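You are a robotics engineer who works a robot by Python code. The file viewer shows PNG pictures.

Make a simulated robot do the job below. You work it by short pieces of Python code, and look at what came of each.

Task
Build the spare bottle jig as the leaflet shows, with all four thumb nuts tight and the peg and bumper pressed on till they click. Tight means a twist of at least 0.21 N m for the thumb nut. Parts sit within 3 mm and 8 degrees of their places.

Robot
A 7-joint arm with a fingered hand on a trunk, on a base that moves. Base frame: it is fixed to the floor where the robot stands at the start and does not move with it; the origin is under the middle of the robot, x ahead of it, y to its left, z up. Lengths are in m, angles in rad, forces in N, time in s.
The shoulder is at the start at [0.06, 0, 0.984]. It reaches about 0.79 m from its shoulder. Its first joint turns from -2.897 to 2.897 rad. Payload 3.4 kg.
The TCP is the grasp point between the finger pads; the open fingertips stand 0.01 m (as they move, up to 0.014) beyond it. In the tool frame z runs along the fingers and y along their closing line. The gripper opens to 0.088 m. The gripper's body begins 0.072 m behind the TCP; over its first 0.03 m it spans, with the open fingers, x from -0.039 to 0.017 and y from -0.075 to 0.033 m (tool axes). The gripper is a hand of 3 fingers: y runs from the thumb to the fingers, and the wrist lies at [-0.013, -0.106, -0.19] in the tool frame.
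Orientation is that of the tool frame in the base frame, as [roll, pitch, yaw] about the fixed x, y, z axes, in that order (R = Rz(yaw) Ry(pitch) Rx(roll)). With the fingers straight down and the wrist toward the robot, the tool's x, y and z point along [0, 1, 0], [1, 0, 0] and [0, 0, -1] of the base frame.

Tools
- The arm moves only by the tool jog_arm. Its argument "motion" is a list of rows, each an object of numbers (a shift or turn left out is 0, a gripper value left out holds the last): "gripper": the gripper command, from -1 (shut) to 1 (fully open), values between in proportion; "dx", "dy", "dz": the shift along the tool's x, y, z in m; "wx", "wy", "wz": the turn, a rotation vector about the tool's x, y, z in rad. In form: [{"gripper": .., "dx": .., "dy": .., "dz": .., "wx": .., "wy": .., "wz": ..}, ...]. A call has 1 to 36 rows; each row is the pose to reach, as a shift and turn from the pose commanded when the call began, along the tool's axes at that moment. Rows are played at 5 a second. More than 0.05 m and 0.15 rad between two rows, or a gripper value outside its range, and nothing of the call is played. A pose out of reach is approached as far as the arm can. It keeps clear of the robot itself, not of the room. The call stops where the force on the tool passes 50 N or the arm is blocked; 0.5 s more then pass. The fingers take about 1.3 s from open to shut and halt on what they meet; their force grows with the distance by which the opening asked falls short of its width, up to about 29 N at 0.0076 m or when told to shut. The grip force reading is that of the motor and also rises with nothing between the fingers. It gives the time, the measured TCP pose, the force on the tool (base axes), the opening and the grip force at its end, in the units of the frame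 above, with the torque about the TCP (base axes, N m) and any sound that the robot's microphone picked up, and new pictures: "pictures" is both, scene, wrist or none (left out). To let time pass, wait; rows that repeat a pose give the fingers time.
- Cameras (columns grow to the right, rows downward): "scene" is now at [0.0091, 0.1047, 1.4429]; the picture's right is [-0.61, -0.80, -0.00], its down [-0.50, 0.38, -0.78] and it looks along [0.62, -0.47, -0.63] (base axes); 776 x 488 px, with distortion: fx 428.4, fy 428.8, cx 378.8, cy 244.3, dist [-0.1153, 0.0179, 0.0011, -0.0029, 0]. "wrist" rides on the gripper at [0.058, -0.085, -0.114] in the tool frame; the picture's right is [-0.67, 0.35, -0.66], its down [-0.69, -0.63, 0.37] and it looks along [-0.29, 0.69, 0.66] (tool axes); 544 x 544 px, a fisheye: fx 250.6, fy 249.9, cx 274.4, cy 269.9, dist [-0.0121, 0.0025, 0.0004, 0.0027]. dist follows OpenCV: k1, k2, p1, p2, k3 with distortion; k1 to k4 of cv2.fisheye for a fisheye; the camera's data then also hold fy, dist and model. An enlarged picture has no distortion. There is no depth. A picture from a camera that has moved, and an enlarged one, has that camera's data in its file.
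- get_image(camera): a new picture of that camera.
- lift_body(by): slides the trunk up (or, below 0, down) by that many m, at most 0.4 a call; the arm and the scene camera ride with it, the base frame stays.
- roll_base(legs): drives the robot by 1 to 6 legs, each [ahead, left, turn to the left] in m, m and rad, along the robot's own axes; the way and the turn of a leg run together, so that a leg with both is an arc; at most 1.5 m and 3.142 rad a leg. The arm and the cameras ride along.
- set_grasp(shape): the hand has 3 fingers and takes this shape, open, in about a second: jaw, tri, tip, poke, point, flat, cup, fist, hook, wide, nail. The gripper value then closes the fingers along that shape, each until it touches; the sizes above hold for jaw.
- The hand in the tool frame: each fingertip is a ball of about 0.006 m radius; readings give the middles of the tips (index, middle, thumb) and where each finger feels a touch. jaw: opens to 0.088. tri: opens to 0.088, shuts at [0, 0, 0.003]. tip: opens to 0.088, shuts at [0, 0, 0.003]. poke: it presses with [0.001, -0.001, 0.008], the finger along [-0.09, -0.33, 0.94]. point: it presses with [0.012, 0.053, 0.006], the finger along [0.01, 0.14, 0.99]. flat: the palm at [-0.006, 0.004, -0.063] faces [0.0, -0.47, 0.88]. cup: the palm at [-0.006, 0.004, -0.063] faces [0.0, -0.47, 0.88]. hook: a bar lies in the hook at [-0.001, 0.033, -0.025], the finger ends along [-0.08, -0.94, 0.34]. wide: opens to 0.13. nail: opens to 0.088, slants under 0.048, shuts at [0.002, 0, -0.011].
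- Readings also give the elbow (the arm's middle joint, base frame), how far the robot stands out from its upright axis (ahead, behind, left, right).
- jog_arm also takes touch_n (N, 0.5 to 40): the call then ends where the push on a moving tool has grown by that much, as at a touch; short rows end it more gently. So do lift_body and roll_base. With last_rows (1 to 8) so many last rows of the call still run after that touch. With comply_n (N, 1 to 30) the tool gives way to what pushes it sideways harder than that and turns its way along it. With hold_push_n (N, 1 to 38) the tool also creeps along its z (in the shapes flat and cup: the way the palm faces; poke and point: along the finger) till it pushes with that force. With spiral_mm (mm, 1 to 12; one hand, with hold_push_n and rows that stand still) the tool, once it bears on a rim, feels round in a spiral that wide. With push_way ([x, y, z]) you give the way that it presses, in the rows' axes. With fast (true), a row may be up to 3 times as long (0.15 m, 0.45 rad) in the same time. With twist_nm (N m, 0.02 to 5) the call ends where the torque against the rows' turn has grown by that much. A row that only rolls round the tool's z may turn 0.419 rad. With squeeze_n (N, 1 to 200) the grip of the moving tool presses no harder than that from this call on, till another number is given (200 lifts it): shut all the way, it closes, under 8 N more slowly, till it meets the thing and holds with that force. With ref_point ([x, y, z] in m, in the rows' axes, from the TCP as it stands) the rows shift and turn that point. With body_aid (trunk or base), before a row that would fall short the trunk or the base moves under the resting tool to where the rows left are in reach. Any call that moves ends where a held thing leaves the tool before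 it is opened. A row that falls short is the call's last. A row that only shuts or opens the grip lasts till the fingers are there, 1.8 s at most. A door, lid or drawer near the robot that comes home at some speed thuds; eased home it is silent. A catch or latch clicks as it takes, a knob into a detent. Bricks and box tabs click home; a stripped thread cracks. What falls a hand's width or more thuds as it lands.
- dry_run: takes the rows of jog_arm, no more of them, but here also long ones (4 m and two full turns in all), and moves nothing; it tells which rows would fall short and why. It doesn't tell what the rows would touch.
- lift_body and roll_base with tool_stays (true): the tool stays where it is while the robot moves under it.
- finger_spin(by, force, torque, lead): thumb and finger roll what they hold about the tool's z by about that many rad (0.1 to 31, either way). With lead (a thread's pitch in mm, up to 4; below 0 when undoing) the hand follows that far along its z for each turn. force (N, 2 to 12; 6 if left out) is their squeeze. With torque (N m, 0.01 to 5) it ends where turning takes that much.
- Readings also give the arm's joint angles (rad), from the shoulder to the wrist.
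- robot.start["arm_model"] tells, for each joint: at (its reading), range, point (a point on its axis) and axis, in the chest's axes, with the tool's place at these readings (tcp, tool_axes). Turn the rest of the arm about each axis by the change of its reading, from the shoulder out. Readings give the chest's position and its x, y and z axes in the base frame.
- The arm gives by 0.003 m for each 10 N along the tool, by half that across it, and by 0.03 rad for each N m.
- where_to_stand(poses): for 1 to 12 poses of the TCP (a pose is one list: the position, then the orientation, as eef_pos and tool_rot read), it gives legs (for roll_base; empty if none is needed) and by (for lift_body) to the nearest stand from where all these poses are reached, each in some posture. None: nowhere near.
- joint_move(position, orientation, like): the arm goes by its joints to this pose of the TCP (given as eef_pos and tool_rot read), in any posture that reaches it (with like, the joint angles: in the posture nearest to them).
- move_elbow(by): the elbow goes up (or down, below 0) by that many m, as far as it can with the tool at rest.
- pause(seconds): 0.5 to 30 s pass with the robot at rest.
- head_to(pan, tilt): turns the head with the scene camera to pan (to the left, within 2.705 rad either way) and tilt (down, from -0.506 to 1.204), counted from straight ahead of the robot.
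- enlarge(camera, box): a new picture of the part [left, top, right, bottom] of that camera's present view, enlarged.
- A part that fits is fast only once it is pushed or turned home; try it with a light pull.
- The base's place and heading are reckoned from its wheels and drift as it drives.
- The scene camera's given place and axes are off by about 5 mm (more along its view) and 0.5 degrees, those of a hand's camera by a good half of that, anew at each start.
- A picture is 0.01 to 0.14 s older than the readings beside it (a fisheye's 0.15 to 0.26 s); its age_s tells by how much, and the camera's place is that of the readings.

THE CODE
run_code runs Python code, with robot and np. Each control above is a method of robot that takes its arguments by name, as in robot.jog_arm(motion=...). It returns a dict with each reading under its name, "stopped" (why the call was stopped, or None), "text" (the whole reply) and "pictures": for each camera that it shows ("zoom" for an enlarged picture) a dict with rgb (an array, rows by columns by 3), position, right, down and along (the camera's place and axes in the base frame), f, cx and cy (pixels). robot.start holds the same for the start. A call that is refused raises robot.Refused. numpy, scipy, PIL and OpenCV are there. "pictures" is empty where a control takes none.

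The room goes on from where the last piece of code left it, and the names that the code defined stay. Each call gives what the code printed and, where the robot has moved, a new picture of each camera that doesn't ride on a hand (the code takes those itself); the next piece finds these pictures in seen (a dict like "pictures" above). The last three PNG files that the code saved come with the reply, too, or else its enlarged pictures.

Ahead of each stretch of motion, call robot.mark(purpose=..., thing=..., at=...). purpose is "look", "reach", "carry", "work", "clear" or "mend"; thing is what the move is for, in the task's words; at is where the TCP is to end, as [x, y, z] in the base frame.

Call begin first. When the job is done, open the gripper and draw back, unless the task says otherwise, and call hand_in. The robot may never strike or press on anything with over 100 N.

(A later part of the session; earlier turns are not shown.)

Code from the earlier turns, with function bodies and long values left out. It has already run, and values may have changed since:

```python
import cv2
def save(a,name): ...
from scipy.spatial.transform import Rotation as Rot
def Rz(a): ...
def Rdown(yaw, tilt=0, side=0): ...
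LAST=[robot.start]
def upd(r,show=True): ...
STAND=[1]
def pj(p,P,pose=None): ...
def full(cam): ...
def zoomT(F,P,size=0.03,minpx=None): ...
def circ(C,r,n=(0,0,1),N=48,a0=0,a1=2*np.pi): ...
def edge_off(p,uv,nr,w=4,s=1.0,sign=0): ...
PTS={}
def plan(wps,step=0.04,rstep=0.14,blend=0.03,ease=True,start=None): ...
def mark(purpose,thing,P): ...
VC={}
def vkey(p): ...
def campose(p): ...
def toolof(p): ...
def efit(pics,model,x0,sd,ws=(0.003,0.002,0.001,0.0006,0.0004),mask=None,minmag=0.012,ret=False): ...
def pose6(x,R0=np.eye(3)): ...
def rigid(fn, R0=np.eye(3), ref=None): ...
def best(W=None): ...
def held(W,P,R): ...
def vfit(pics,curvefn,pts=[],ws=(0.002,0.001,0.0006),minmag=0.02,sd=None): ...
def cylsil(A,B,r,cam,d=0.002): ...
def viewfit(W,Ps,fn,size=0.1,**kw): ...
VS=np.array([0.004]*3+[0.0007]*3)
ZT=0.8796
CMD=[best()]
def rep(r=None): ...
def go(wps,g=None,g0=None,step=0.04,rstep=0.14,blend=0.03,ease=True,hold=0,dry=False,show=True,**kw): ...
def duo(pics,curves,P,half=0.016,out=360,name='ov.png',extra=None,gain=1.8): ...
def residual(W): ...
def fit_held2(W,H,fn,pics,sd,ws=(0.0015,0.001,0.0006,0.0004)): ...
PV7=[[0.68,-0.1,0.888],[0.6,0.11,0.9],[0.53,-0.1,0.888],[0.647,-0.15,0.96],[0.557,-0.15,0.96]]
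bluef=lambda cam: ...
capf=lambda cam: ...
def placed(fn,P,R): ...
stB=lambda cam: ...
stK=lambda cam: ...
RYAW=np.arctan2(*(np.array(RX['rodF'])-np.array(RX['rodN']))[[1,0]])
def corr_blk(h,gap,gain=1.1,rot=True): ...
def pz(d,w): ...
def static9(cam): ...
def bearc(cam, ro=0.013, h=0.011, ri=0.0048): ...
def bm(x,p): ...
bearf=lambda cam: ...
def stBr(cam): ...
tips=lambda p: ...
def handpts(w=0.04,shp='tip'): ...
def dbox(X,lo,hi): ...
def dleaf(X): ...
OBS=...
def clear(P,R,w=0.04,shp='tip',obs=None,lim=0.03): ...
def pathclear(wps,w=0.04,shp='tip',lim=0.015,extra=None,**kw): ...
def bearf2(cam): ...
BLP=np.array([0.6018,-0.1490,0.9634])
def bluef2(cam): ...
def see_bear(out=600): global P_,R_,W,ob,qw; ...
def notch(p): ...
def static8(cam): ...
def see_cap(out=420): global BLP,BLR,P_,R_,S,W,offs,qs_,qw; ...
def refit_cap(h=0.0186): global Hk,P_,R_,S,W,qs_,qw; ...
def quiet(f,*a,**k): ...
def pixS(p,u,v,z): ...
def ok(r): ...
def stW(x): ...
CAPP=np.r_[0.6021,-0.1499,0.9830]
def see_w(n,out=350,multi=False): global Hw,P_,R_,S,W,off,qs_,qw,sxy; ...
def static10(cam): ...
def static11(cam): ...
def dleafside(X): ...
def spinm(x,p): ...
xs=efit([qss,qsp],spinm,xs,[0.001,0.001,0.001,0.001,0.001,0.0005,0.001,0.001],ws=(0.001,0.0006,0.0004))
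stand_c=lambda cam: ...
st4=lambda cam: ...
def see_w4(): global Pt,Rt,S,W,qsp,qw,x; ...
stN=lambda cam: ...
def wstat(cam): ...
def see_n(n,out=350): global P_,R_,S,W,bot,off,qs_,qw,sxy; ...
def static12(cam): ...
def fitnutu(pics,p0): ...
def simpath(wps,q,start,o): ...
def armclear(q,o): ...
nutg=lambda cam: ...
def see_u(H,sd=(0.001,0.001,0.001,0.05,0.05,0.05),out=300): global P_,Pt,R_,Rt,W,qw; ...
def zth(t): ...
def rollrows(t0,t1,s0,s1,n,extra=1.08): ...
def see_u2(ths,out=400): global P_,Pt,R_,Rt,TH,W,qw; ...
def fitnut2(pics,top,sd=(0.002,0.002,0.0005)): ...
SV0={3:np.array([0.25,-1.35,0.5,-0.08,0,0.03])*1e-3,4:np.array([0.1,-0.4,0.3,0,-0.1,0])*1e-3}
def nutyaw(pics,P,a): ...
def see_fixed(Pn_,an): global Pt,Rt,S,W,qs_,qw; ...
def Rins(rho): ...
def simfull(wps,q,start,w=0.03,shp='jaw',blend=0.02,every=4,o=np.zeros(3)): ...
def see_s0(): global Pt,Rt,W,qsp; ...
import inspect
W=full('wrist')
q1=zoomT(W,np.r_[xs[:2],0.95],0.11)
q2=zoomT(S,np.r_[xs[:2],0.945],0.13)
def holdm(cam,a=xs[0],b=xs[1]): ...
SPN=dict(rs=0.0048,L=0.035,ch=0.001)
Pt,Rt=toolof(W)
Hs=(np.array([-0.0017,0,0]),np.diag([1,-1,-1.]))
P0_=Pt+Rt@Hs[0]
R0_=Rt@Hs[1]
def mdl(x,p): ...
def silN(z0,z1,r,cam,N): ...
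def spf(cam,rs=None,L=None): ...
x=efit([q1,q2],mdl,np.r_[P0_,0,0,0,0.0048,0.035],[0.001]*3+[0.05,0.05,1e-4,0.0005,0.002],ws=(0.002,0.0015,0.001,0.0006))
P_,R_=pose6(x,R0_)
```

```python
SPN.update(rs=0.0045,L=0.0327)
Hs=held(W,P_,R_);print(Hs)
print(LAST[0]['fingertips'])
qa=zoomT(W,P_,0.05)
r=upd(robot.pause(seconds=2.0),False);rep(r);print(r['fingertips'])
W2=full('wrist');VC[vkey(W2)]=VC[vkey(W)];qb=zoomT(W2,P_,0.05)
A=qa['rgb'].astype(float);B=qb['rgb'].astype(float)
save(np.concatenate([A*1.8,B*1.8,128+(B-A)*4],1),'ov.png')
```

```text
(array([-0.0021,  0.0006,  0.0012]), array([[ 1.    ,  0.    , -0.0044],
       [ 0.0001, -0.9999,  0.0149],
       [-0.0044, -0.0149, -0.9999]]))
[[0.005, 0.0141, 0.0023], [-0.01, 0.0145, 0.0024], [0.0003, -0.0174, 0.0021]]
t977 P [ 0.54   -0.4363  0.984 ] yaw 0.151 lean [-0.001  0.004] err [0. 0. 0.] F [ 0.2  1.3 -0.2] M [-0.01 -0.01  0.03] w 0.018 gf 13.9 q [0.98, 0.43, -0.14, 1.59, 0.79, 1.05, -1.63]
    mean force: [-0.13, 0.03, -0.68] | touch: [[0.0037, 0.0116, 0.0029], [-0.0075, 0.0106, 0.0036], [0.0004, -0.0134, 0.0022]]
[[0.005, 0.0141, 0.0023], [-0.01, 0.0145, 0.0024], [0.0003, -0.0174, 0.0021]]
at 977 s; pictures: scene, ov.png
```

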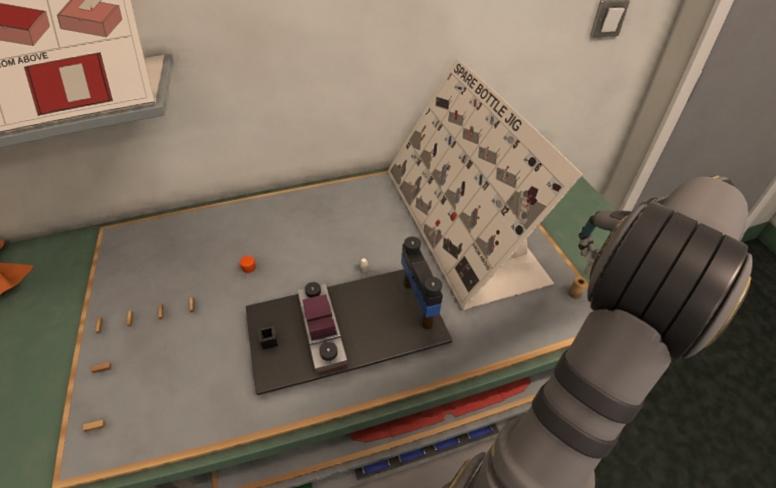

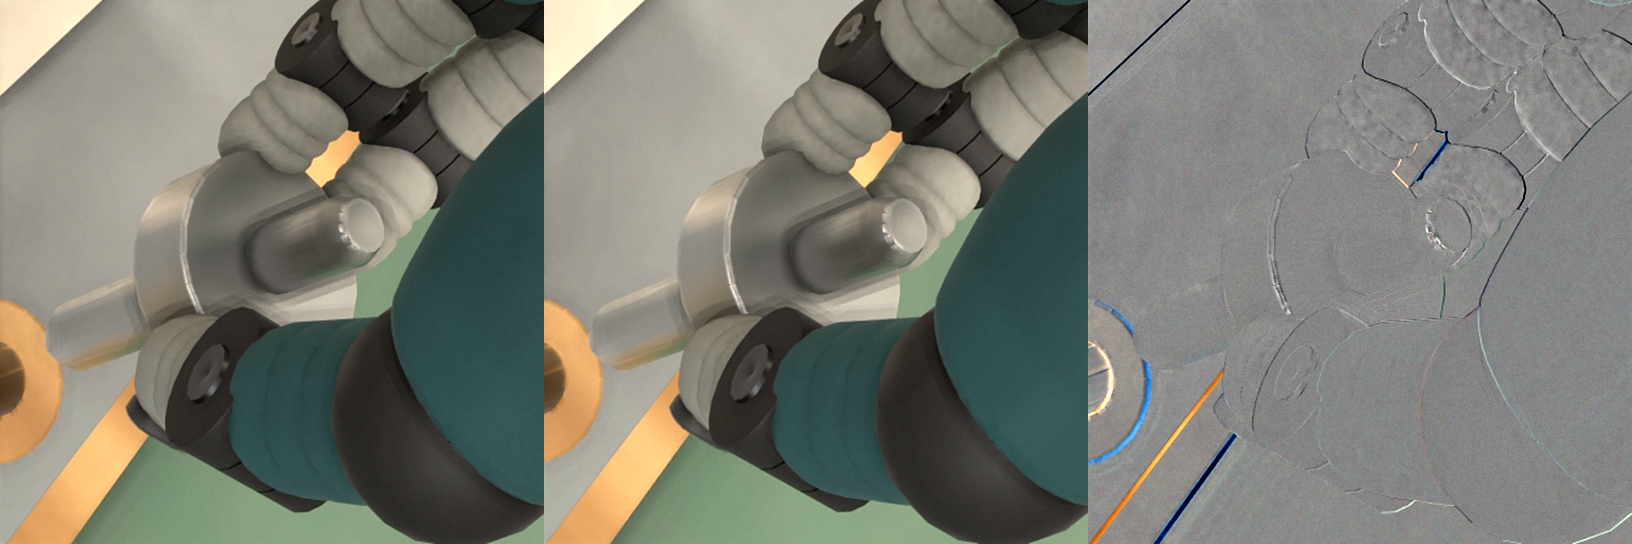

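```python
BORE=np.array([0.6015,-0.1374,0.9634])
Ri=Rins(0.65)
# tool pose that puts the spindle on the bore axis, tip 6 mm before the face
def sp_tool(H,gap,rho=0.65,dxy=np.zeros(3)):
    Rn=Rins(rho);ax=Rn@H[1][:,2];v=np.cross(ax,[0,1,0]);Rn=Rot.from_rotvec(v).as_matrix()@Rn
    return BORE+dxy+[0,gap+0.0099+SPN['L'],0]-Rn@H[0],Rn
Pi,Ri=sp_tool(Hs,0.007);print(Pi)
P,R=CMD[0]
rotY=lambda t:Rot.from_rotvec([0,t,0]).as_matrix()
w2=[([0.495,-0.39,1.01],Rdown(0.4)),([0.50,-0.27,1.05],Rdown(0.5)),([0.60,-0.12,1.075],Rdown(0.3,0,-0.3)),([0.63,-0.075,1.035],Rins(0.65)@rotY(0.5)),(Pi+[0,0.002,0.03],Ri),(Pi+[0,0.001,0.012],Ri)]
w2=[(np.array(a,float),b) for a,b in w2]
qe=simfull(w2,np.array(LAST[0]['joint angles']),CMD[0],w=0.02,shp='jaw',every=3)
print(OBS.keys())
worst={}
for i,(P_1,R_1) in enumerate(plan(w2,0.01,0.04,0.02,False,start=CMD[0])):
    X=np.array([P_1+R_1@(Hs[0]+Hs[1]@[0,0,-z]) for z in np.linspace(0,0.0426,8)])
    for n,f in OBS.items():
        d=f(X).min()-0.005
        if d<0.05 and (n not in worst or d<worst[n][0]): worst[n]=(round(d,4),i)
print(worst);print(clear(Pi,Ri,0.02,'jaw'))
```

```text
[ 0.5997 -0.0866  0.9621]
   0 [ 0.528 -0.424  0.991] [ 0.99  0.39 -0.14  1.63  0.78  1.1  -1.69] 0.0 [ 0.3  -0.19  1.28]
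   3 [ 0.497 -0.381  1.013] [ 1.02  0.24 -0.13  1.75  0.73  1.23 -1.83] 0.0 [ 0.28 -0.16  1.3 ]
   6 [ 0.498 -0.325  1.032] [ 0.96  0.06 -0.1   1.92  0.7   1.22 -1.78] 0.0 [ 0.26 -0.12  1.31]
   9 [ 0.503 -0.269  1.049] [ 0.91 -0.11 -0.04  2.04  0.69  1.21 -1.7 ] 0.0 [ 0.24 -0.09  1.32]
   12 [ 0.534 -0.22   1.058] [ 0.83 -0.28  0.09  2.17  0.69  1.01 -1.51] 0.0 [ 0.21 -0.05  1.31]
   15 [ 0.567 -0.17   1.067] [ 0.79 -0.38  0.28  2.22  0.65  0.82 -1.26] 0.0 [ 0.19 -0.03  1.31]
   18 [ 0.597 -0.124  1.073] [ 0.82 -0.43  0.54  2.2   0.54  0.67 -0.95] 0.0001 [ 0.19 -0.01  1.3 ]
   21 [ 0.606 -0.11   1.066] [ 0.99 -0.42  0.85  2.11  0.26  0.7  -0.69] 0.0 [0.21 0.   1.3 ]
   24 [ 0.613 -0.101  1.058] [ 1.23 -0.42  1.19  2.02  0.03  0.77 -0.5 ] 0.0001 [0.23 0.02 1.3 ]
   27 [ 0.619 -0.091  1.049] [ 1.5  -0.49  1.52  1.91 -0.08  0.88 -0.42] 0.0 [0.26 0.04 1.28]
   30 [ 0.626 -0.081  1.04 ] [ 1.68 -0.65  1.72  1.8  -0.1   0.99 -0.43] 0.0 [0.29 0.08 1.26]
   33 [ 0.625 -0.077  1.028] [ 1.69 -0.78  1.79  1.79 -0.15  1.   -0.43] 0.0 [0.29 0.1  1.23]
   36 [ 0.613 -0.08   1.01 ] [ 1.55 -0.87  1.76  1.97 -0.25  0.85 -0.38] 0.0 [0.26 0.12 1.22]
   39 [ 0.601 -0.084  0.989] [ 1.43 -1.02  1.78  2.12 -0.32  0.69 -0.31] 0.0 [0.24 0.15 1.18]
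   40 [ 0.6   -0.086  0.974] [ 1.45 -1.05  1.81  2.13 -0.31  0.67 -0.28] 0.0 [0.24 0.15 1.18]
err 0.0001 margin [1.13 0.41 0.75 0.35 2.08 0.78 1.18] {'arm': (68, '', 40), 'leaf': (27, 'body', 6), 'crad': (5, 'body', 40)}
dict_keys(['leaf', 'blue', 'rodN', 'rodF', 'spN', 'plate', 'crad', 'mat', 'spin', 'strut', 'bump', 'peg'])
{'spin': (np.float64(0.0016), 0), 'blue': (np.float64(0.0026), 76), 'rodN': (np.float64(0.0317), 32), 'rodF': (np.float64(0.0373), 67), 'spN': (np.float64(0.0477), 76)}
{'crad': (0, 'body')}
at 977 s; pictures: none, as the robot has not moved
```

```python
mark('carry','spindle',Pi)
r=ok(go(w2,step=0.025,rstep=0.10,blend=0.03,hold=2))
W=full('wrist');S=full('scene')
save(W['rgb']*1.6,'w.png')
q2=zoomT(S,[0.6,-0.06,0.96],0.26);save(q2['rgb']*1.5,'s.png')
```

```text
t984 P [ 0.6019 -0.0849  0.9746] yaw 0.011 lean [ 0.007 -1.   ] err [2.4 0.5 0.4] F [ 0.8 -1.  -0.4] M [ 0.01 -0.01 -0.01] w 0.0187 gf 14.3 q [1.46, -1.06, 1.81, 2.12, -0.29, 0.67, -0.29]
    mean force: [-0.17, 0.08, -1.13] | touch: [[0.0035, 0.0125, 0.0038], [-0.0068, 0.0109, 0.0028], [0.0006, -0.0129, 0.0014]] | roll: [2.793, -2.269]
at 984 s; pictures: scene, w.png, s.png
```

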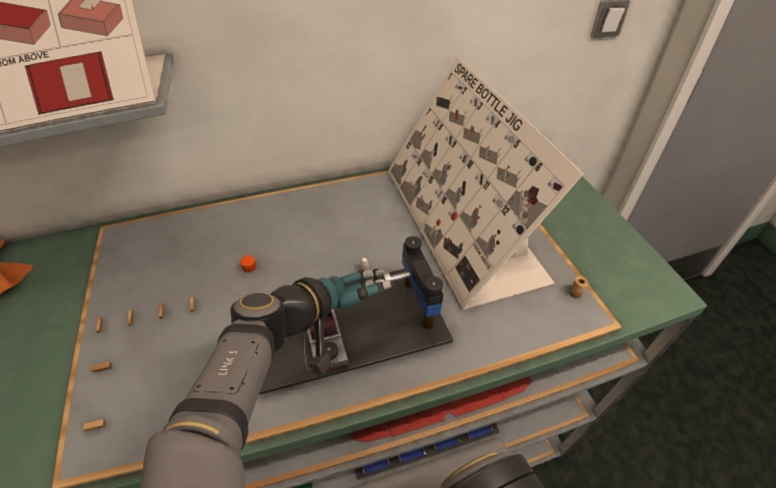

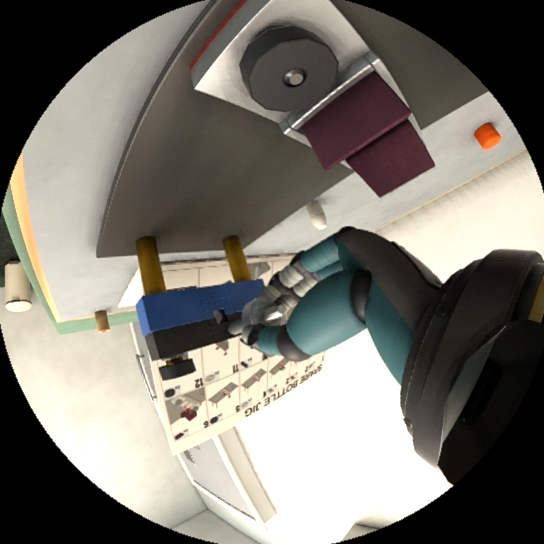

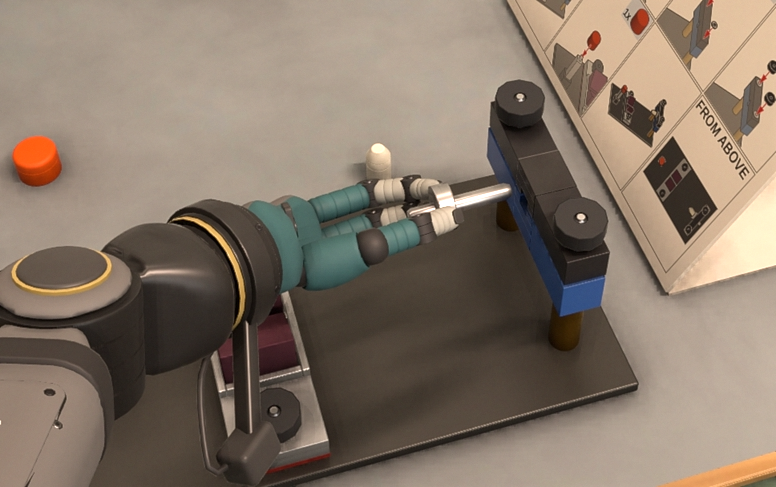

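```python
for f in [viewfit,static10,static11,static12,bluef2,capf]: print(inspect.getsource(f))
print(PV7,CAPP,BLP)
Pt,Rt=best();tipP=Pt+Rt@(Hs[0]+Hs[1]@[0,0,-0.0426])
VC[vkey(S)]=SV0[4].copy()
qw=zoomT(W,BORE+[0,0.01,0.003],0.07);qs_=zoomT(S,BORE+[0,0.02,0.003],0.08)
save(np.concatenate([qw['rgb'][:488]*2.5,qs_['rgb']*2.0],1),'ov.png')
```

```text
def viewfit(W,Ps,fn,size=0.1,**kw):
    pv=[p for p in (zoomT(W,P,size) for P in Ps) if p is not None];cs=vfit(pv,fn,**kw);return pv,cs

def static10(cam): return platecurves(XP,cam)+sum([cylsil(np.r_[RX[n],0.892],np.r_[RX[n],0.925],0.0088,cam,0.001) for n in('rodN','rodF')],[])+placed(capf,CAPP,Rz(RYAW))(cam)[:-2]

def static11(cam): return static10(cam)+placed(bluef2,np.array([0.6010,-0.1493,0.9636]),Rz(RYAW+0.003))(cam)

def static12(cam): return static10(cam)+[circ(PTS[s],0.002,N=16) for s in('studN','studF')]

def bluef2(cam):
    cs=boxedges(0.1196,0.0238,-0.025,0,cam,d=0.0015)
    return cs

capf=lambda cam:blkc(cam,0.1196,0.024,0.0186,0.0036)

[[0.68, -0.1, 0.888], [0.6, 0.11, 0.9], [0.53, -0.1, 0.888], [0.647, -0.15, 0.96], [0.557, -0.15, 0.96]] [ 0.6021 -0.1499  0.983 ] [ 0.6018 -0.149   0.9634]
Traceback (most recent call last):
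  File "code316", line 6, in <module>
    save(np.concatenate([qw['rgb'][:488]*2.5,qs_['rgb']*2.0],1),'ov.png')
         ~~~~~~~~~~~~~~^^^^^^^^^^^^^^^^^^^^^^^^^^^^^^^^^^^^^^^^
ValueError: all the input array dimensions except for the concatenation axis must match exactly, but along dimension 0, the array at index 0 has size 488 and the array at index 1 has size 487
at 984 s; pictures: 2557_zoom.png, 2558_zoom.png
```

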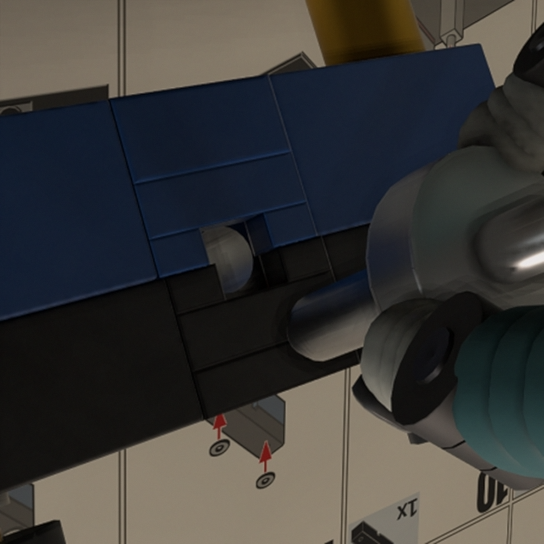

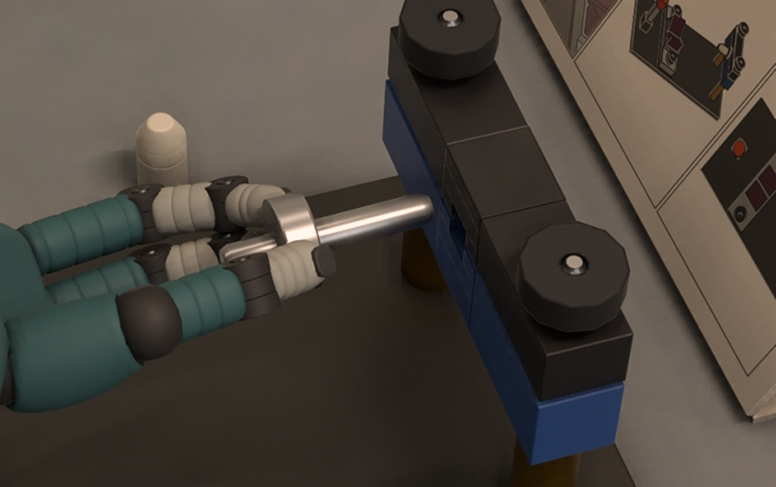

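```python
PV8=[[0.55,-0.12,0.89],[0.647,-0.14,0.94],[0.557,-0.14,0.94],[0.6,-0.137,0.96]]
def static13(cam): return static11(cam)+[circ(PTS[s],0.002,N=16) for s in('studN',)]
VC[vkey(W)]=np.zeros(6)
pv,cs=viewfit(W,PV8+[PTS['studN']],static13,size=0.09,ws=(0.003,0.002,0.001,0.0006),sd=VS*0.35)
Pt,Rt=toolof(W);print(Pt,Rt[:,2],residual(W))
quiet(viewfit,S,[CAPP-[0.02,0,0.02],[0.6,0.02,0.91]],static12,size=0.16,ws=(0.0015,0.001,0.0006),sd=VS*0.15);print(VC[vkey(S)])
P_,R_,cv=fit_held2(W,Hs,spf,[qw,qs_],[0.0007]*3+[0.03,0.03,1e-4],ws=(0.0015,0.001,0.0006,0.0004))
tipP=P_+R_@[0,0,-0.0426];print('tip',tipP,tipP-BORE)
duo([qw,qs_],cv,BORE+[0,0.015,0.003],0.035,out=640,gain=2.6,extra=lambda p:static11(campose(p)[1]))
```

```text
efit n 1765 inl 1005 sd [0.42 0.39 0.24 0.1  0.09 0.03]
  view corr [-3.1  4.5 -0.3 -0.1 -0.5  0.1] was [0. 0. 0. 0. 0. 0.]
[ 0.6004 -0.0851  0.9751] [ 0.0118 -0.9999 -0.0042] [0.0003 0.0004 0.0009]
[ 0.0001 -0.0013  0.0003 -0.     -0.0001 -0.    ]
  efit n 233 inl 186 sd [ 0.09  0.09  0.08  2.82 29.65  0.1 ]
part [ 0.6013 -0.0858  0.9763] axis [ 0.0028  0.9994 -0.0333] in tool [-0.0015 -0.0001  0.0007]
tip [ 0.6011 -0.1284  0.9778] [-0.0004  0.009   0.0144]
at 984 s; pictures: ov.png
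```

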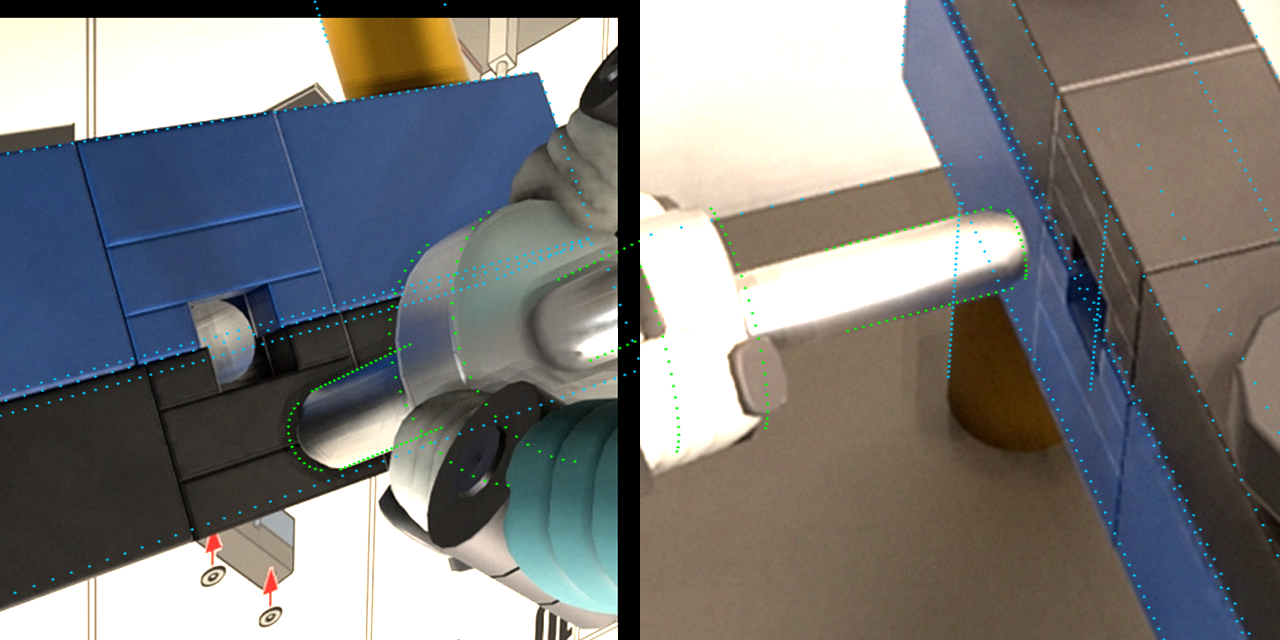

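```python
qw2=zoomT(W,BORE+[0,0.0,0.0],0.02)
def rect_face(p,b,a0,a1,z0,z1,k=30000):
    A,Z=np.meshgrid(np.linspace(a0,a1,int((a1-a0)*k)),np.linspace(z1,z0,int((z1-z0)*k)))
    uv=pj(p,np.c_[A.ravel(),np.full(A.size,b),Z.ravel()]).reshape(*A.shape,2).astype(np.float32)
    return cv2.remap(p['rgb'],uv[...,0],uv[...,1],cv2.INTER_CUBIC)
im=rect_face(qw2,-0.1376,0.5865,0.6165,0.9504,0.9764).astype(float)
im=255*(np.clip(im*3.2,0,255)/255)**0.7
im=np.ascontiguousarray(im.astype(np.uint8))
for k in range(-15,16):
    cv2.line(im,(450+30*k,0),(450+30*k,20 if k%5==0 else 8),(0,255,0),1);cv2.line(im,(0,390+30*k),(20 if k%5==0 else 8,390+30*k),(0,255,0),1)
cv2.circle(im,(450,390),135,(0,255,0),1)
save(im,'ov.png')
```

```text
at 984 s; pictures: ov.png
```

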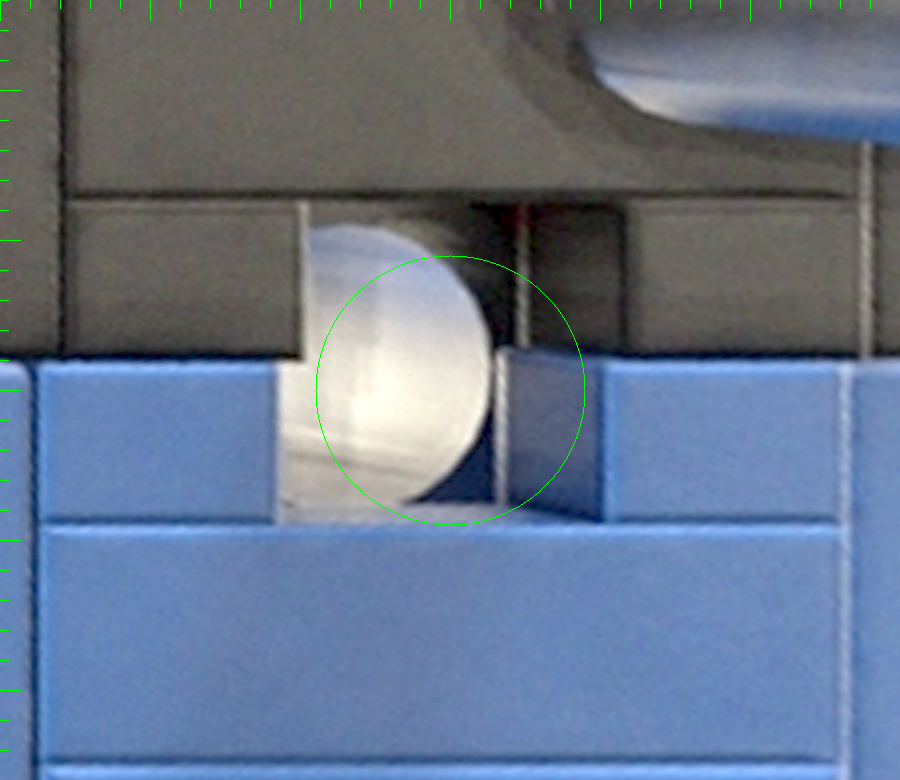

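```python
BORE=np.array([0.6015,-0.1376,0.9641])
qs2=zoomT(S,tipP,0.03);qw3=zoomT(W,tipP,0.02)
def spf(cam,L=None,rt=None,ht=None):
    rs=SPN['rs'];L=L or SPN['L'];rt=rt or SPN['rt'];ht=ht or SPN['ht'];hc=0.0099;rc=0.0127;az=np.arctan2(cam[1],cam[0])
    sh=silN(-hc-0.013,-hc-L+ht+0.001,rs,cam,22)+[circ([0,0,-hc-L],rt,N=12,a0=az-1.0,a1=az+1.2)]
    st=silN(0.004,0.0135,0.004,cam,10)
    co=[circ([0,0,0],rc,N=24,a0=az-1.3,a1=az+0.6),circ([0,0,-hc],rc,N=24,a0=az-1.3,a1=az+0.6)]
    return sh+st+co
SPN.update(rt=0.003,ht=0.002)
P_,R_,cv=fit_held2(W,Hs,spf,[qw,qs_],[0.0007]*3+[0.03,1e-4,0.03],ws=(0.0015,0.001,0.0006,0.0004))
duo([qw,qs_],cv,tipP+[0,0.02,0],0.028,out=640,gain=1.6)
duo([qw3,qs2],cv,tipP,0.008,out=480,gain=1.6,name='ov2.png')
```

```text
efit n 209 inl 156 sd [0.13 0.1  0.11 3.67 0.1  4.27]
part [ 0.6015 -0.0859  0.9764] axis [ 0.0082  0.9995 -0.0296] in tool [-0.0017  0.      0.0008]
at 984 s; pictures: ov.png, ov2.png
```

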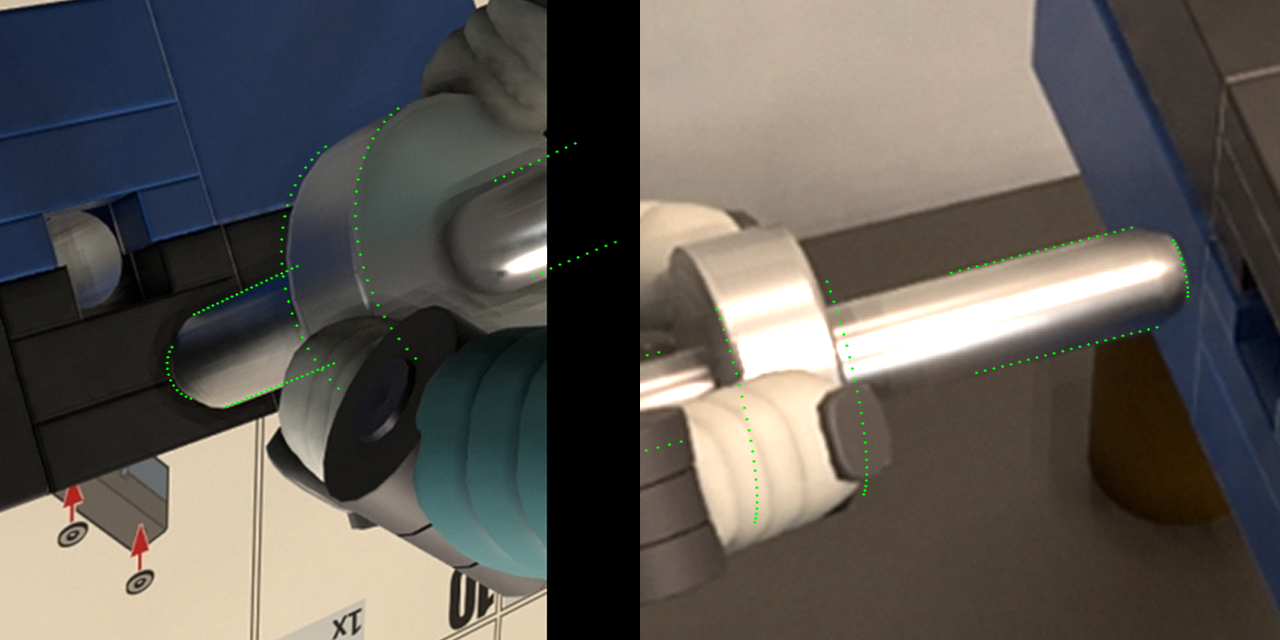

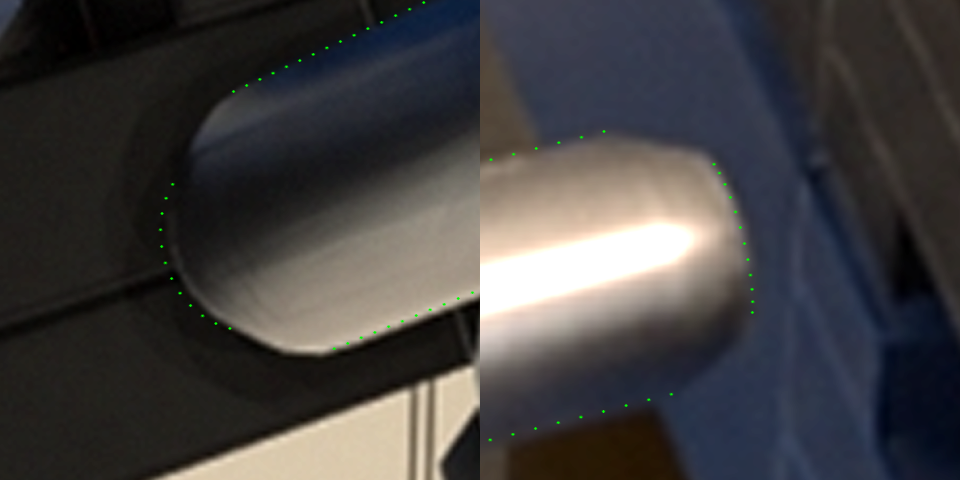

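```python
SPN.update(rt=0.003,ht=0.003,hc=0.0099)
def spf(cam,L=None,hc=None):
    rs=SPN['rs'];L=L or SPN['L'];rt=SPN['rt'];ht=SPN['ht'];hc=hc or SPN['hc'];rc=0.0126;az=np.arctan2(cam[1],cam[0]);far=np.linalg.norm(cam)>0.3
    sh=silN(-hc-(0.004 if far else 0.014),-hc-L+ht+0.0005,rs,cam,26)+[circ([0,0,-hc-L],rt,N=12,a0=az-1.0,a1=az+1.2)]
    st=silN(0.004,0.0125,0.004,cam,10)
    a0,a1=(0.25,1.45) if far else (-1.25,0.3)
    co=[circ([0,0,0],rc,N=24,a0=az+a0,a1=az+a1),circ([0,0,-hc],rc,N=24,a0=az+a0,a1=az+a1)]
    return sh+co+([] if far else st)
qw=zoomT(W,tipP+[0,0.035,0],0.08)
P0_,R0_=P_.copy(),R_.copy()
def mdl(x,p):
    P,R=pose6(x,R0_);return [c@R.T+P for c in spf(R0_.T@(campose(p)[1]-P0_),x[6],x[7])]
x=efit([qw,qs_],mdl,np.r_[P0_+[0,0.0007,0],0,0,0,0.0333,0.0099],[0.001]*3+[0.05,1e-4,0.05,0.001,0.0003],ws=(0.0015,0.001,0.0006,0.0004))
P_,R_=pose6(x,R0_);print(x,R_[:,2],Rt.T@(P_-Pt),Rt.T@R_[:,2])
duo([qw,qs_],lambda p:mdl(x,p),tipP+[0,0.03,0],0.033,out=700,gain=1.6)
```

```text
efit n 239 inl 221 sd [0.1  0.1  0.07 2.72 0.1  4.07 0.16 0.12]
[ 0.6008 -0.0855  0.9769  0.0134 -0.      0.0189  0.0337  0.0092] [-0.0107  0.9998 -0.0162] [-0.0017 -0.0008  0.0004] [ 0.0156  0.0131 -0.9998]
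at 984 s; pictures: ov.png
```

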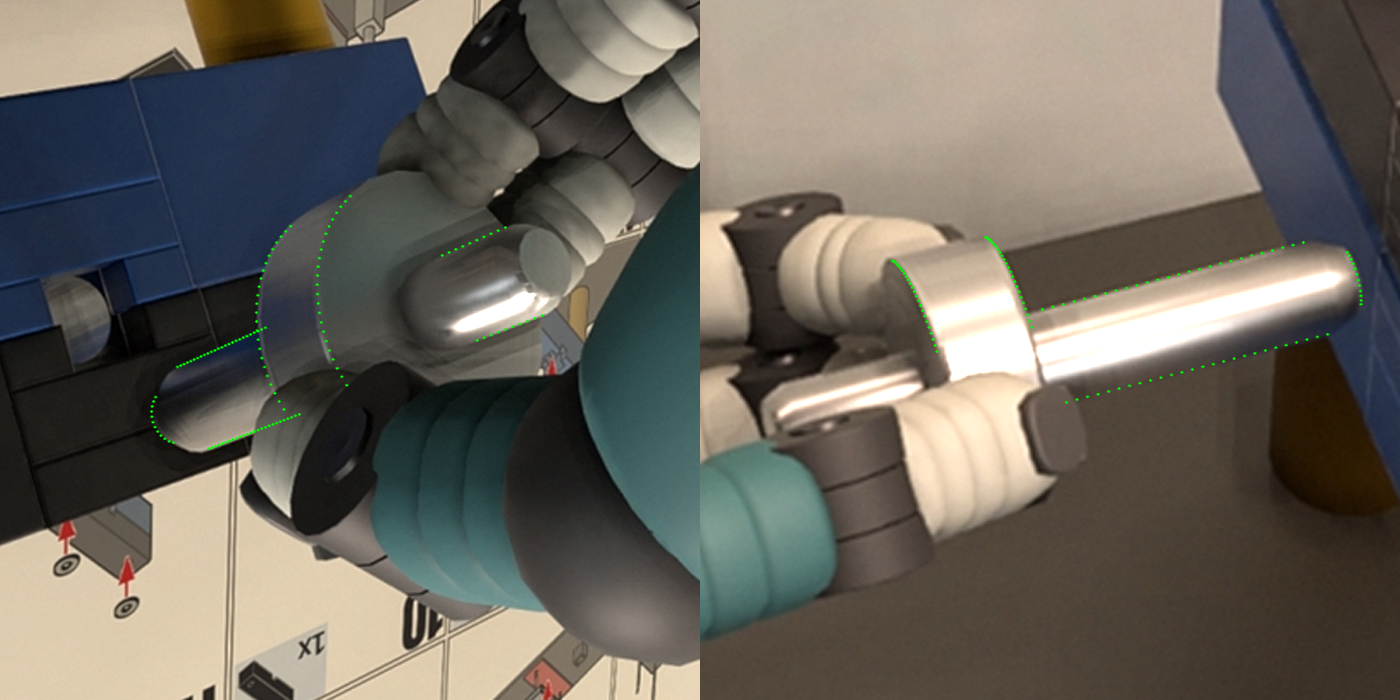

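```python
SPN.update(L=0.0337,hc=0.0092);LSP=0.0429
Hs=held(W,P_,R_);print(RYAW)
NB=Rz(RYAW+0.002)@np.array([0,1.,0])
def sp_target(gap):
    Pt,Rt=toolof(W);ax=Rt@Hs[1][:,2];dR=Rot.from_rotvec(np.cross(ax,NB)).as_matrix()
    Rn=dR@Rt;Pn=BORE+NB*(gap+LSP)-Rn@Hs[0]
    return Pn-Pt,dR
d,dR=sp_target(0.003);print(d,Rot.from_matrix(dR).as_rotvec())
P,R=CMD[0]
r=ok(go([(P+d*[1,0.3,0.7],dR@R),(P+d+[0,0,0.0003],dR@R)],step=0.004,rstep=0.01,blend=0.002,ease=False,hold=2,touch_n=4))
def see_sp(out=600,gain=1.8):
    global W,S,qw,qs_,P_,R_,Pt,Rt,tipP,Hs
    Pt,Rt=best();tipP=Pt+Rt@(Hs[0]+Hs[1]@[0,0,-LSP])
    W=full('wrist');S=full('scene');VC[vkey(W)]=np.zeros(6);VC[vkey(S)]=SV0[STAND[0]].copy()
    quiet(viewfit,W,PV8+[PTS['studN']],static13,size=0.09,ws=(0.003,0.002,0.001,0.0006),sd=VS*0.35)
    quiet(viewfit,S,[CAPP-[0.02,0,0.02],[0.6,0.02,0.91]],static12,size=0.16,ws=(0.0015,0.001,0.0006),sd=VS*0.15)
    qw=zoomT(W,tipP+[0,0.03,0],0.08);qs_=zoomT(S,tipP+[0,0.02,0],0.08);Pt,Rt=toolof(W)
    P_,R_,cv=fit_held2(W,Hs,spf,[qw,qs_],[0.0007]*3+[0.02,1e-4,0.02],ws=(0.001,0.0006,0.0004))
    tipP=P_-LSP*R_[:,2];print('tip off',((tipP-BORE)*1000).round(2),'res',residual(W))
    duo([qw,qs_],cv,tipP+[0,0.02,0],0.033,out=out,gain=gain,extra=lambda p:[circ(BORE,0.0045,[0,1,0],N=24)])
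see_sp();save(W['rgb']*1.6,'w.png')
```

```text
-0.0013803280269392851
[ 0.0007 -0.0061 -0.0128] [ 0.0162  0.     -0.0101]
t985 P [ 0.5997 -0.0919  0.9621] yaw 0.014 lean [-0.003 -1.   ] err [-0.2 -0.3  0.5] F [ 0.6 -0.2  0. ] M [-0.02 -0.03  0.  ] w 0.0188 gf 14.3 q [1.48, -1.08, 1.84, 2.13, -0.27, 0.64, -0.28]
    mean force: [-0.16, 0.28, -0.72] | touch: [[0.0037, 0.0108, 0.004], [-0.0071, 0.0108, 0.0027], [-0.0011, -0.0132, 0.0025]] | roll: [2.793, -2.269]
  efit n 240 inl 208 sd [0.09 0.07 0.07 2.5  0.1  3.79]
part [ 0.601  -0.0913  0.9632] axis [0.0109 0.9999 0.0115] in tool [-0.0019 -0.0004  0.0006]
tip off [-0.94  3.44 -1.37] res [-0.0006  0.0012 -0.0003]
at 985 s; pictures: scene, ov.png, w.png
```

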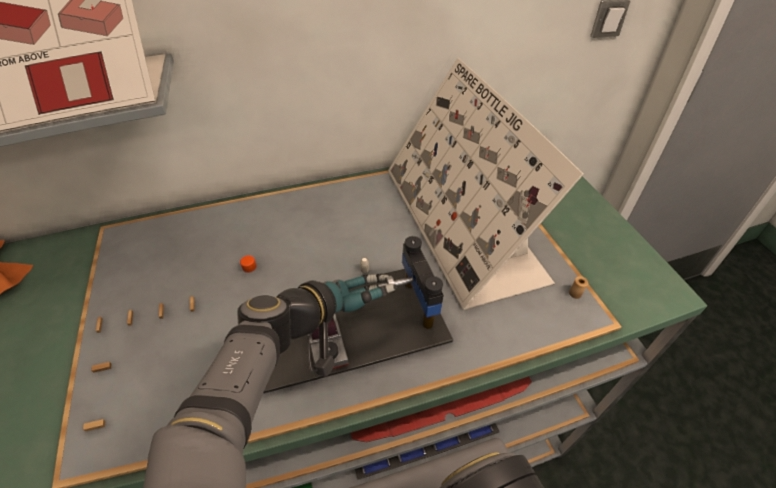

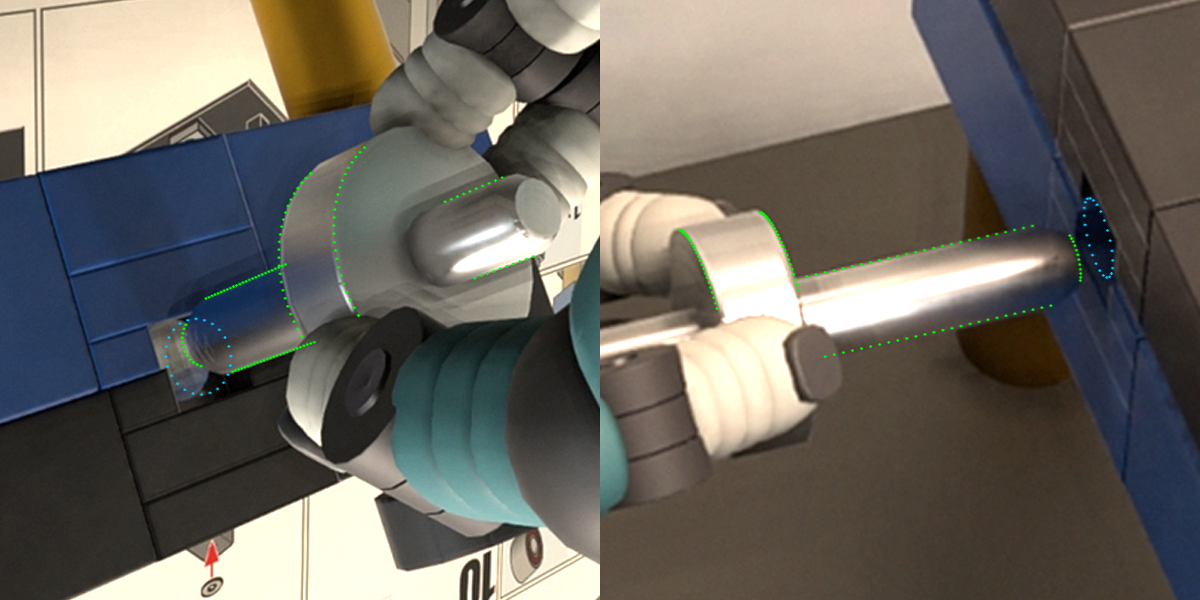

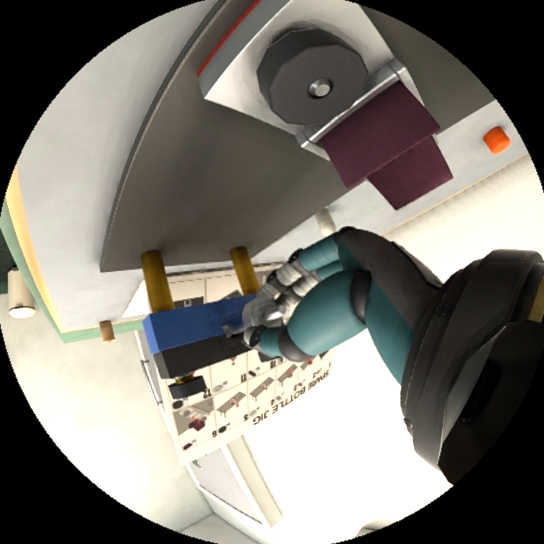

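```python
Hs=held(W,P_,R_)
d,dR=sp_target(-0.0005);print(d,Rot.from_matrix(dR).as_rotvec())
dR=Rot.from_rotvec(0.6*Rot.from_matrix(dR).as_rotvec()).as_matrix()
Pt,Rt=toolof(W);d=(BORE+NB*-0.0005-tipP)-(dR-np.eye(3))@(tipP-Pt);print(d)
P,R=CMD[0]
mark('work','spindle',[0.6,-0.128,0.963])
r=ok(go([(P+d*[0.9,0.4,0.9],dR@R),(P+d*[0.9,1,0.9],dR@R)],step=0.002,rstep=0.01,blend=0.0005,ease=False,hold=2,touch_n=3))
see_sp()
```

```text
[ 0.0004 -0.004   0.0009] [-0.0115 -0.      0.0115]
[ 0.0006 -0.004   0.0011]
t987 P [ 0.6038 -0.0957  0.9631] yaw 0.016 lean [ 0.005 -1.   ] err [2.4 0.1 0.4] F [-0.3  1.7  0. ] M [-0.01  0.01  0.  ] w 0.0177 gf 14.0 q [1.49, -1.08, 1.83, 2.14, -0.28, 0.63, -0.28]
    mean force: [-0.38, 0.28, -0.51] | touch: [[0.0021, 0.012, 0.0036], [-0.006, 0.0125, 0.0042], [-0.0002, -0.0135, 0.0022]] | roll: [2.793, -2.269]
  efit n 225 inl 190 sd [0.13 0.09 0.08 2.94 0.1  4.68]
part [ 0.6033 -0.0945  0.9645] axis [-0.0068  0.9999 -0.0159] in tool [-0.0018 -0.     -0.    ]
tip off [2.08 0.22 1.12] res [0.0001 0.0012 0.0002]
at 987 s; pictures: scene, ov.png
```

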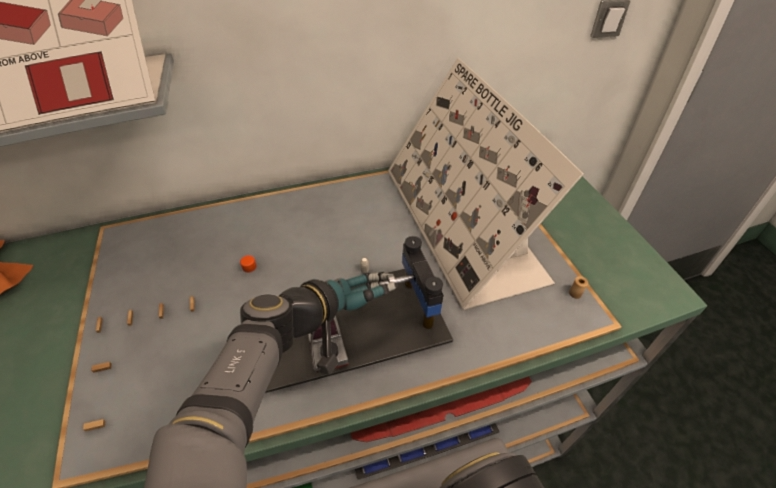

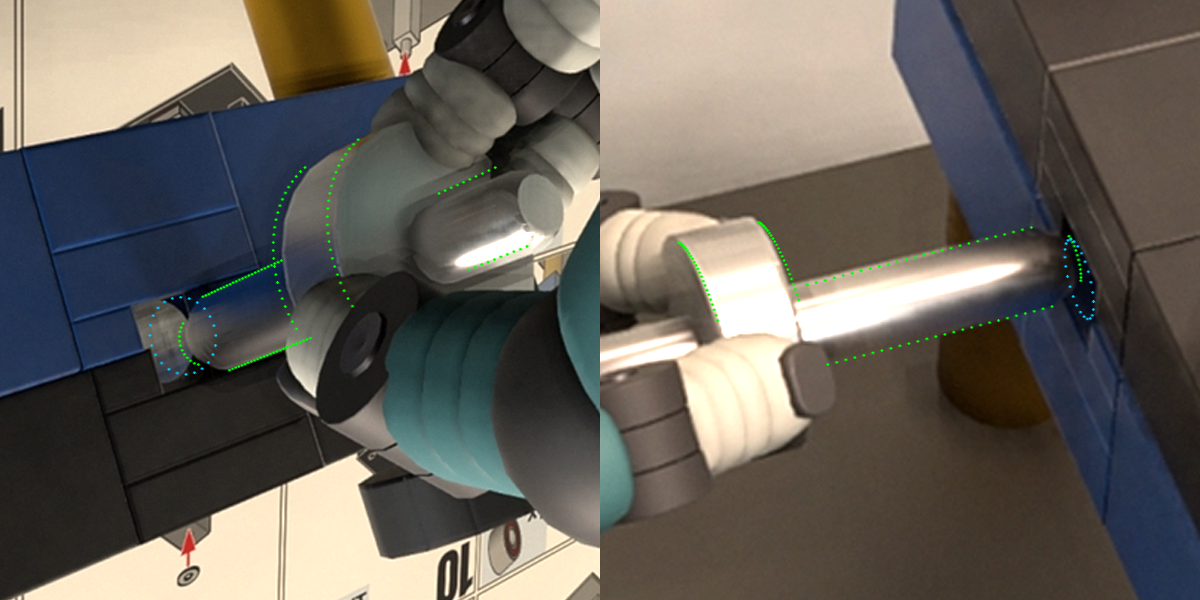

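```python
print(LAST[0]['fingertips'])
def refit_sp(out=700,gain=1.8):
    global P_,R_,tipP,cv
    best_=None
    for dv in ([0,0,0],[0.04,0,0],[-0.04,0,0],[0,0,0.04],[0,0,-0.04]):
        R1=Rot.from_rotvec(dv).as_matrix()@R_;P1=P_+0.01*(R1[:,2]-R_[:,2])
        m=rigid(spf,R1);x=quiet(efit,[qw,qs_],m,np.r_[P1,0,0,0],[0.002]*3+[0.06,1e-4,0.06],ws=(0.0025,0.0015,0.001,0.0006,0.0004))
        sc=0
        for p in (qw,qs_):
            cs=m(x,p);uv=[pj(p,c) for c in cs];T=np.concatenate([np.gradient(u,axis=0) for u in uv]);uv=np.concatenate(uv);nr=np.stack([T[:,1],-T[:,0]],1);nr/=np.linalg.norm(nr,axis=1)[:,None]+1e-9
            off,mg=edge_off(p,uv,nr,w=4,s=1.0);sc+=((np.abs(off)<1.5)*np.minimum(mg,0.04)).sum()
        P2,R2=pose6(x,R1);print(round(sc,2),P2,R2[:,2])
        if best_ is None or sc>best_[0]: best_=(sc,P2,R2)
    _,P_,R_=best_;tipP=P_-LSP*R_[:,2];print('tip off',((tipP-BORE)*1000).round(2),'in tool',Rt.T@(P_-Pt),Rt.T@R_[:,2])
    cv=lambda p:placed(spf,P_,R_)(campose(p)[1])
    duo([qw,qs_],cv,tipP+[0,0.025,0],0.033,out=out,gain=gain,extra=lambda p:[circ(BORE,0.0045,[0,1,0],N=24)])
refit_sp()
```

```text
[[0.0026, 0.0123, 0.0039], [-0.008, 0.0136, 0.0013], [0.0001, -0.0128, 0.0011]]
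7.93 [ 0.6036 -0.0938  0.9651] [-0.0058  1.      0.0029]
8.04 [ 0.6036 -0.0938  0.9651] [-0.0062  1.      0.0034]
6.03 [ 0.6048 -0.0948  0.9633] [ 0.0245  0.9986 -0.0475]
8.1 [ 0.6036 -0.0938  0.9651] [-0.0057  1.      0.0026]
8.01 [ 0.6036 -0.0938  0.9651] [-0.0053  1.      0.0028]
tip off [2.36 0.91 0.87] in tool [-0.0024 -0.0001 -0.0007] [ 0.0059  0.0089 -0.9999]
at 987 s; pictures: ov.png
```

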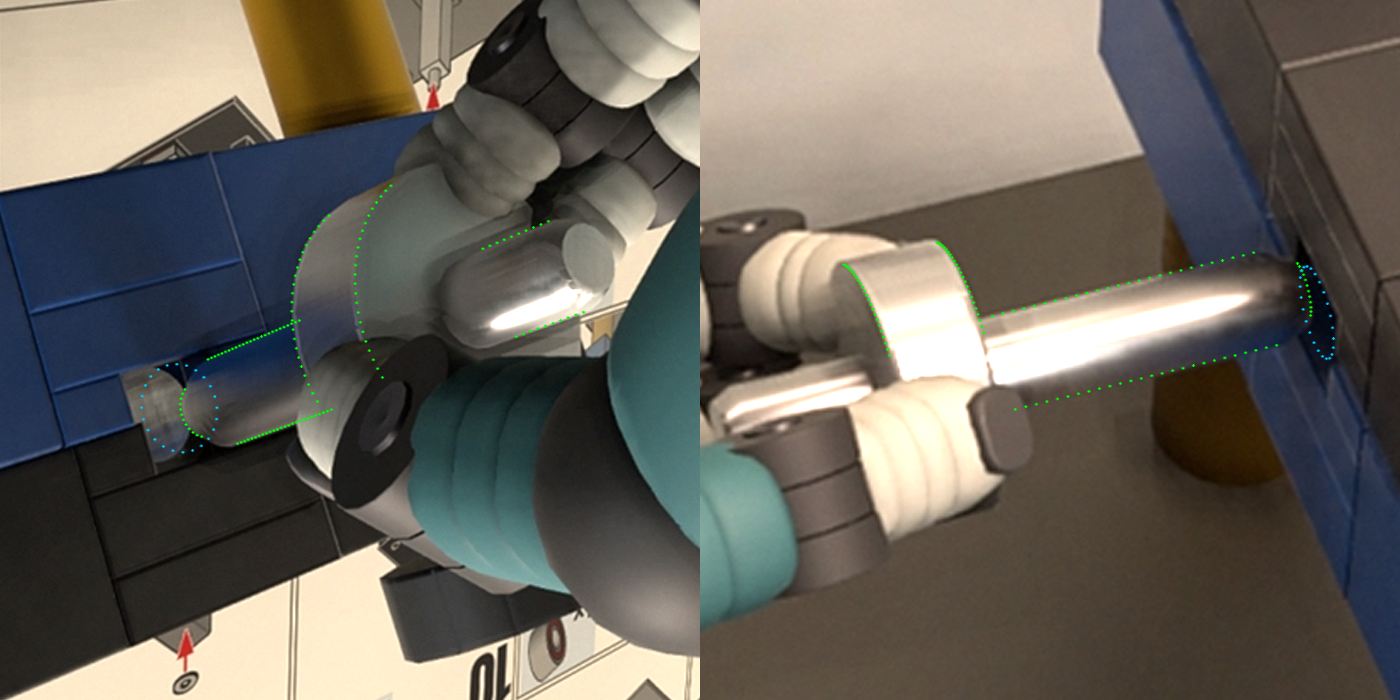

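```python
Hs=held(W,P_,R_)
P,R=CMD[0];d=np.array([-0.0016,-0.0025,-0.0006])
r=ok(go([(P+d*[1,0.1,1],R),(P+d,R)],step=0.0012,rstep=0.01,blend=0.0002,ease=False,hold=2,touch_n=3))
print(r['fingertips'])
see_sp()
```

```text
t989 STOP: stopped in row 6: the force on the tool changed by as much as was asked; the commanded pos P [ 0.6017 -0.0944  0.9604] yaw 0.014 lean [ 0.003 -1.   ] err [0. 0. 0.] F [-0.1  1.3 -1. ] M [ 0.   -0.01 -0.02] w 0.0178 gf 14.1 q [1.49, -1.08, 1.83, 2.14, -0.28, 0.62, -0.28]
    mean force: [0.96, 4.65, -0.55] | touch: [[0.0029, 0.0118, 0.0025], [-0.0079, 0.0123, 0.0022], [0.0003, -0.012, 0.0005]] | roll: [2.793, -2.269]
Traceback (most recent call last):
  File "code324", line 3, in <module>
    r=ok(go([(P+d*[1,0.1,1],R),(P+d,R)],step=0.0012,rstep=0.01,blend=0.0002,ease=False,hold=2,touch_n=3))
  File "code225", line 2, in ok
    if r['stopped'] or 'out of reach' in r['text']: raise RuntimeError('stopped: %s'%r['stopped'])
                                                    ^^^^^^^^^^^^^^^^^^^^^^^^^^^^^^^^^^^^^^^^^^^^^^
RuntimeError: stopped: stopped in row 6: the force on the tool changed by as much as was asked; the commanded pose now lies on the row's line, as far along as the tool got
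at 989 s; pictures: scene
```

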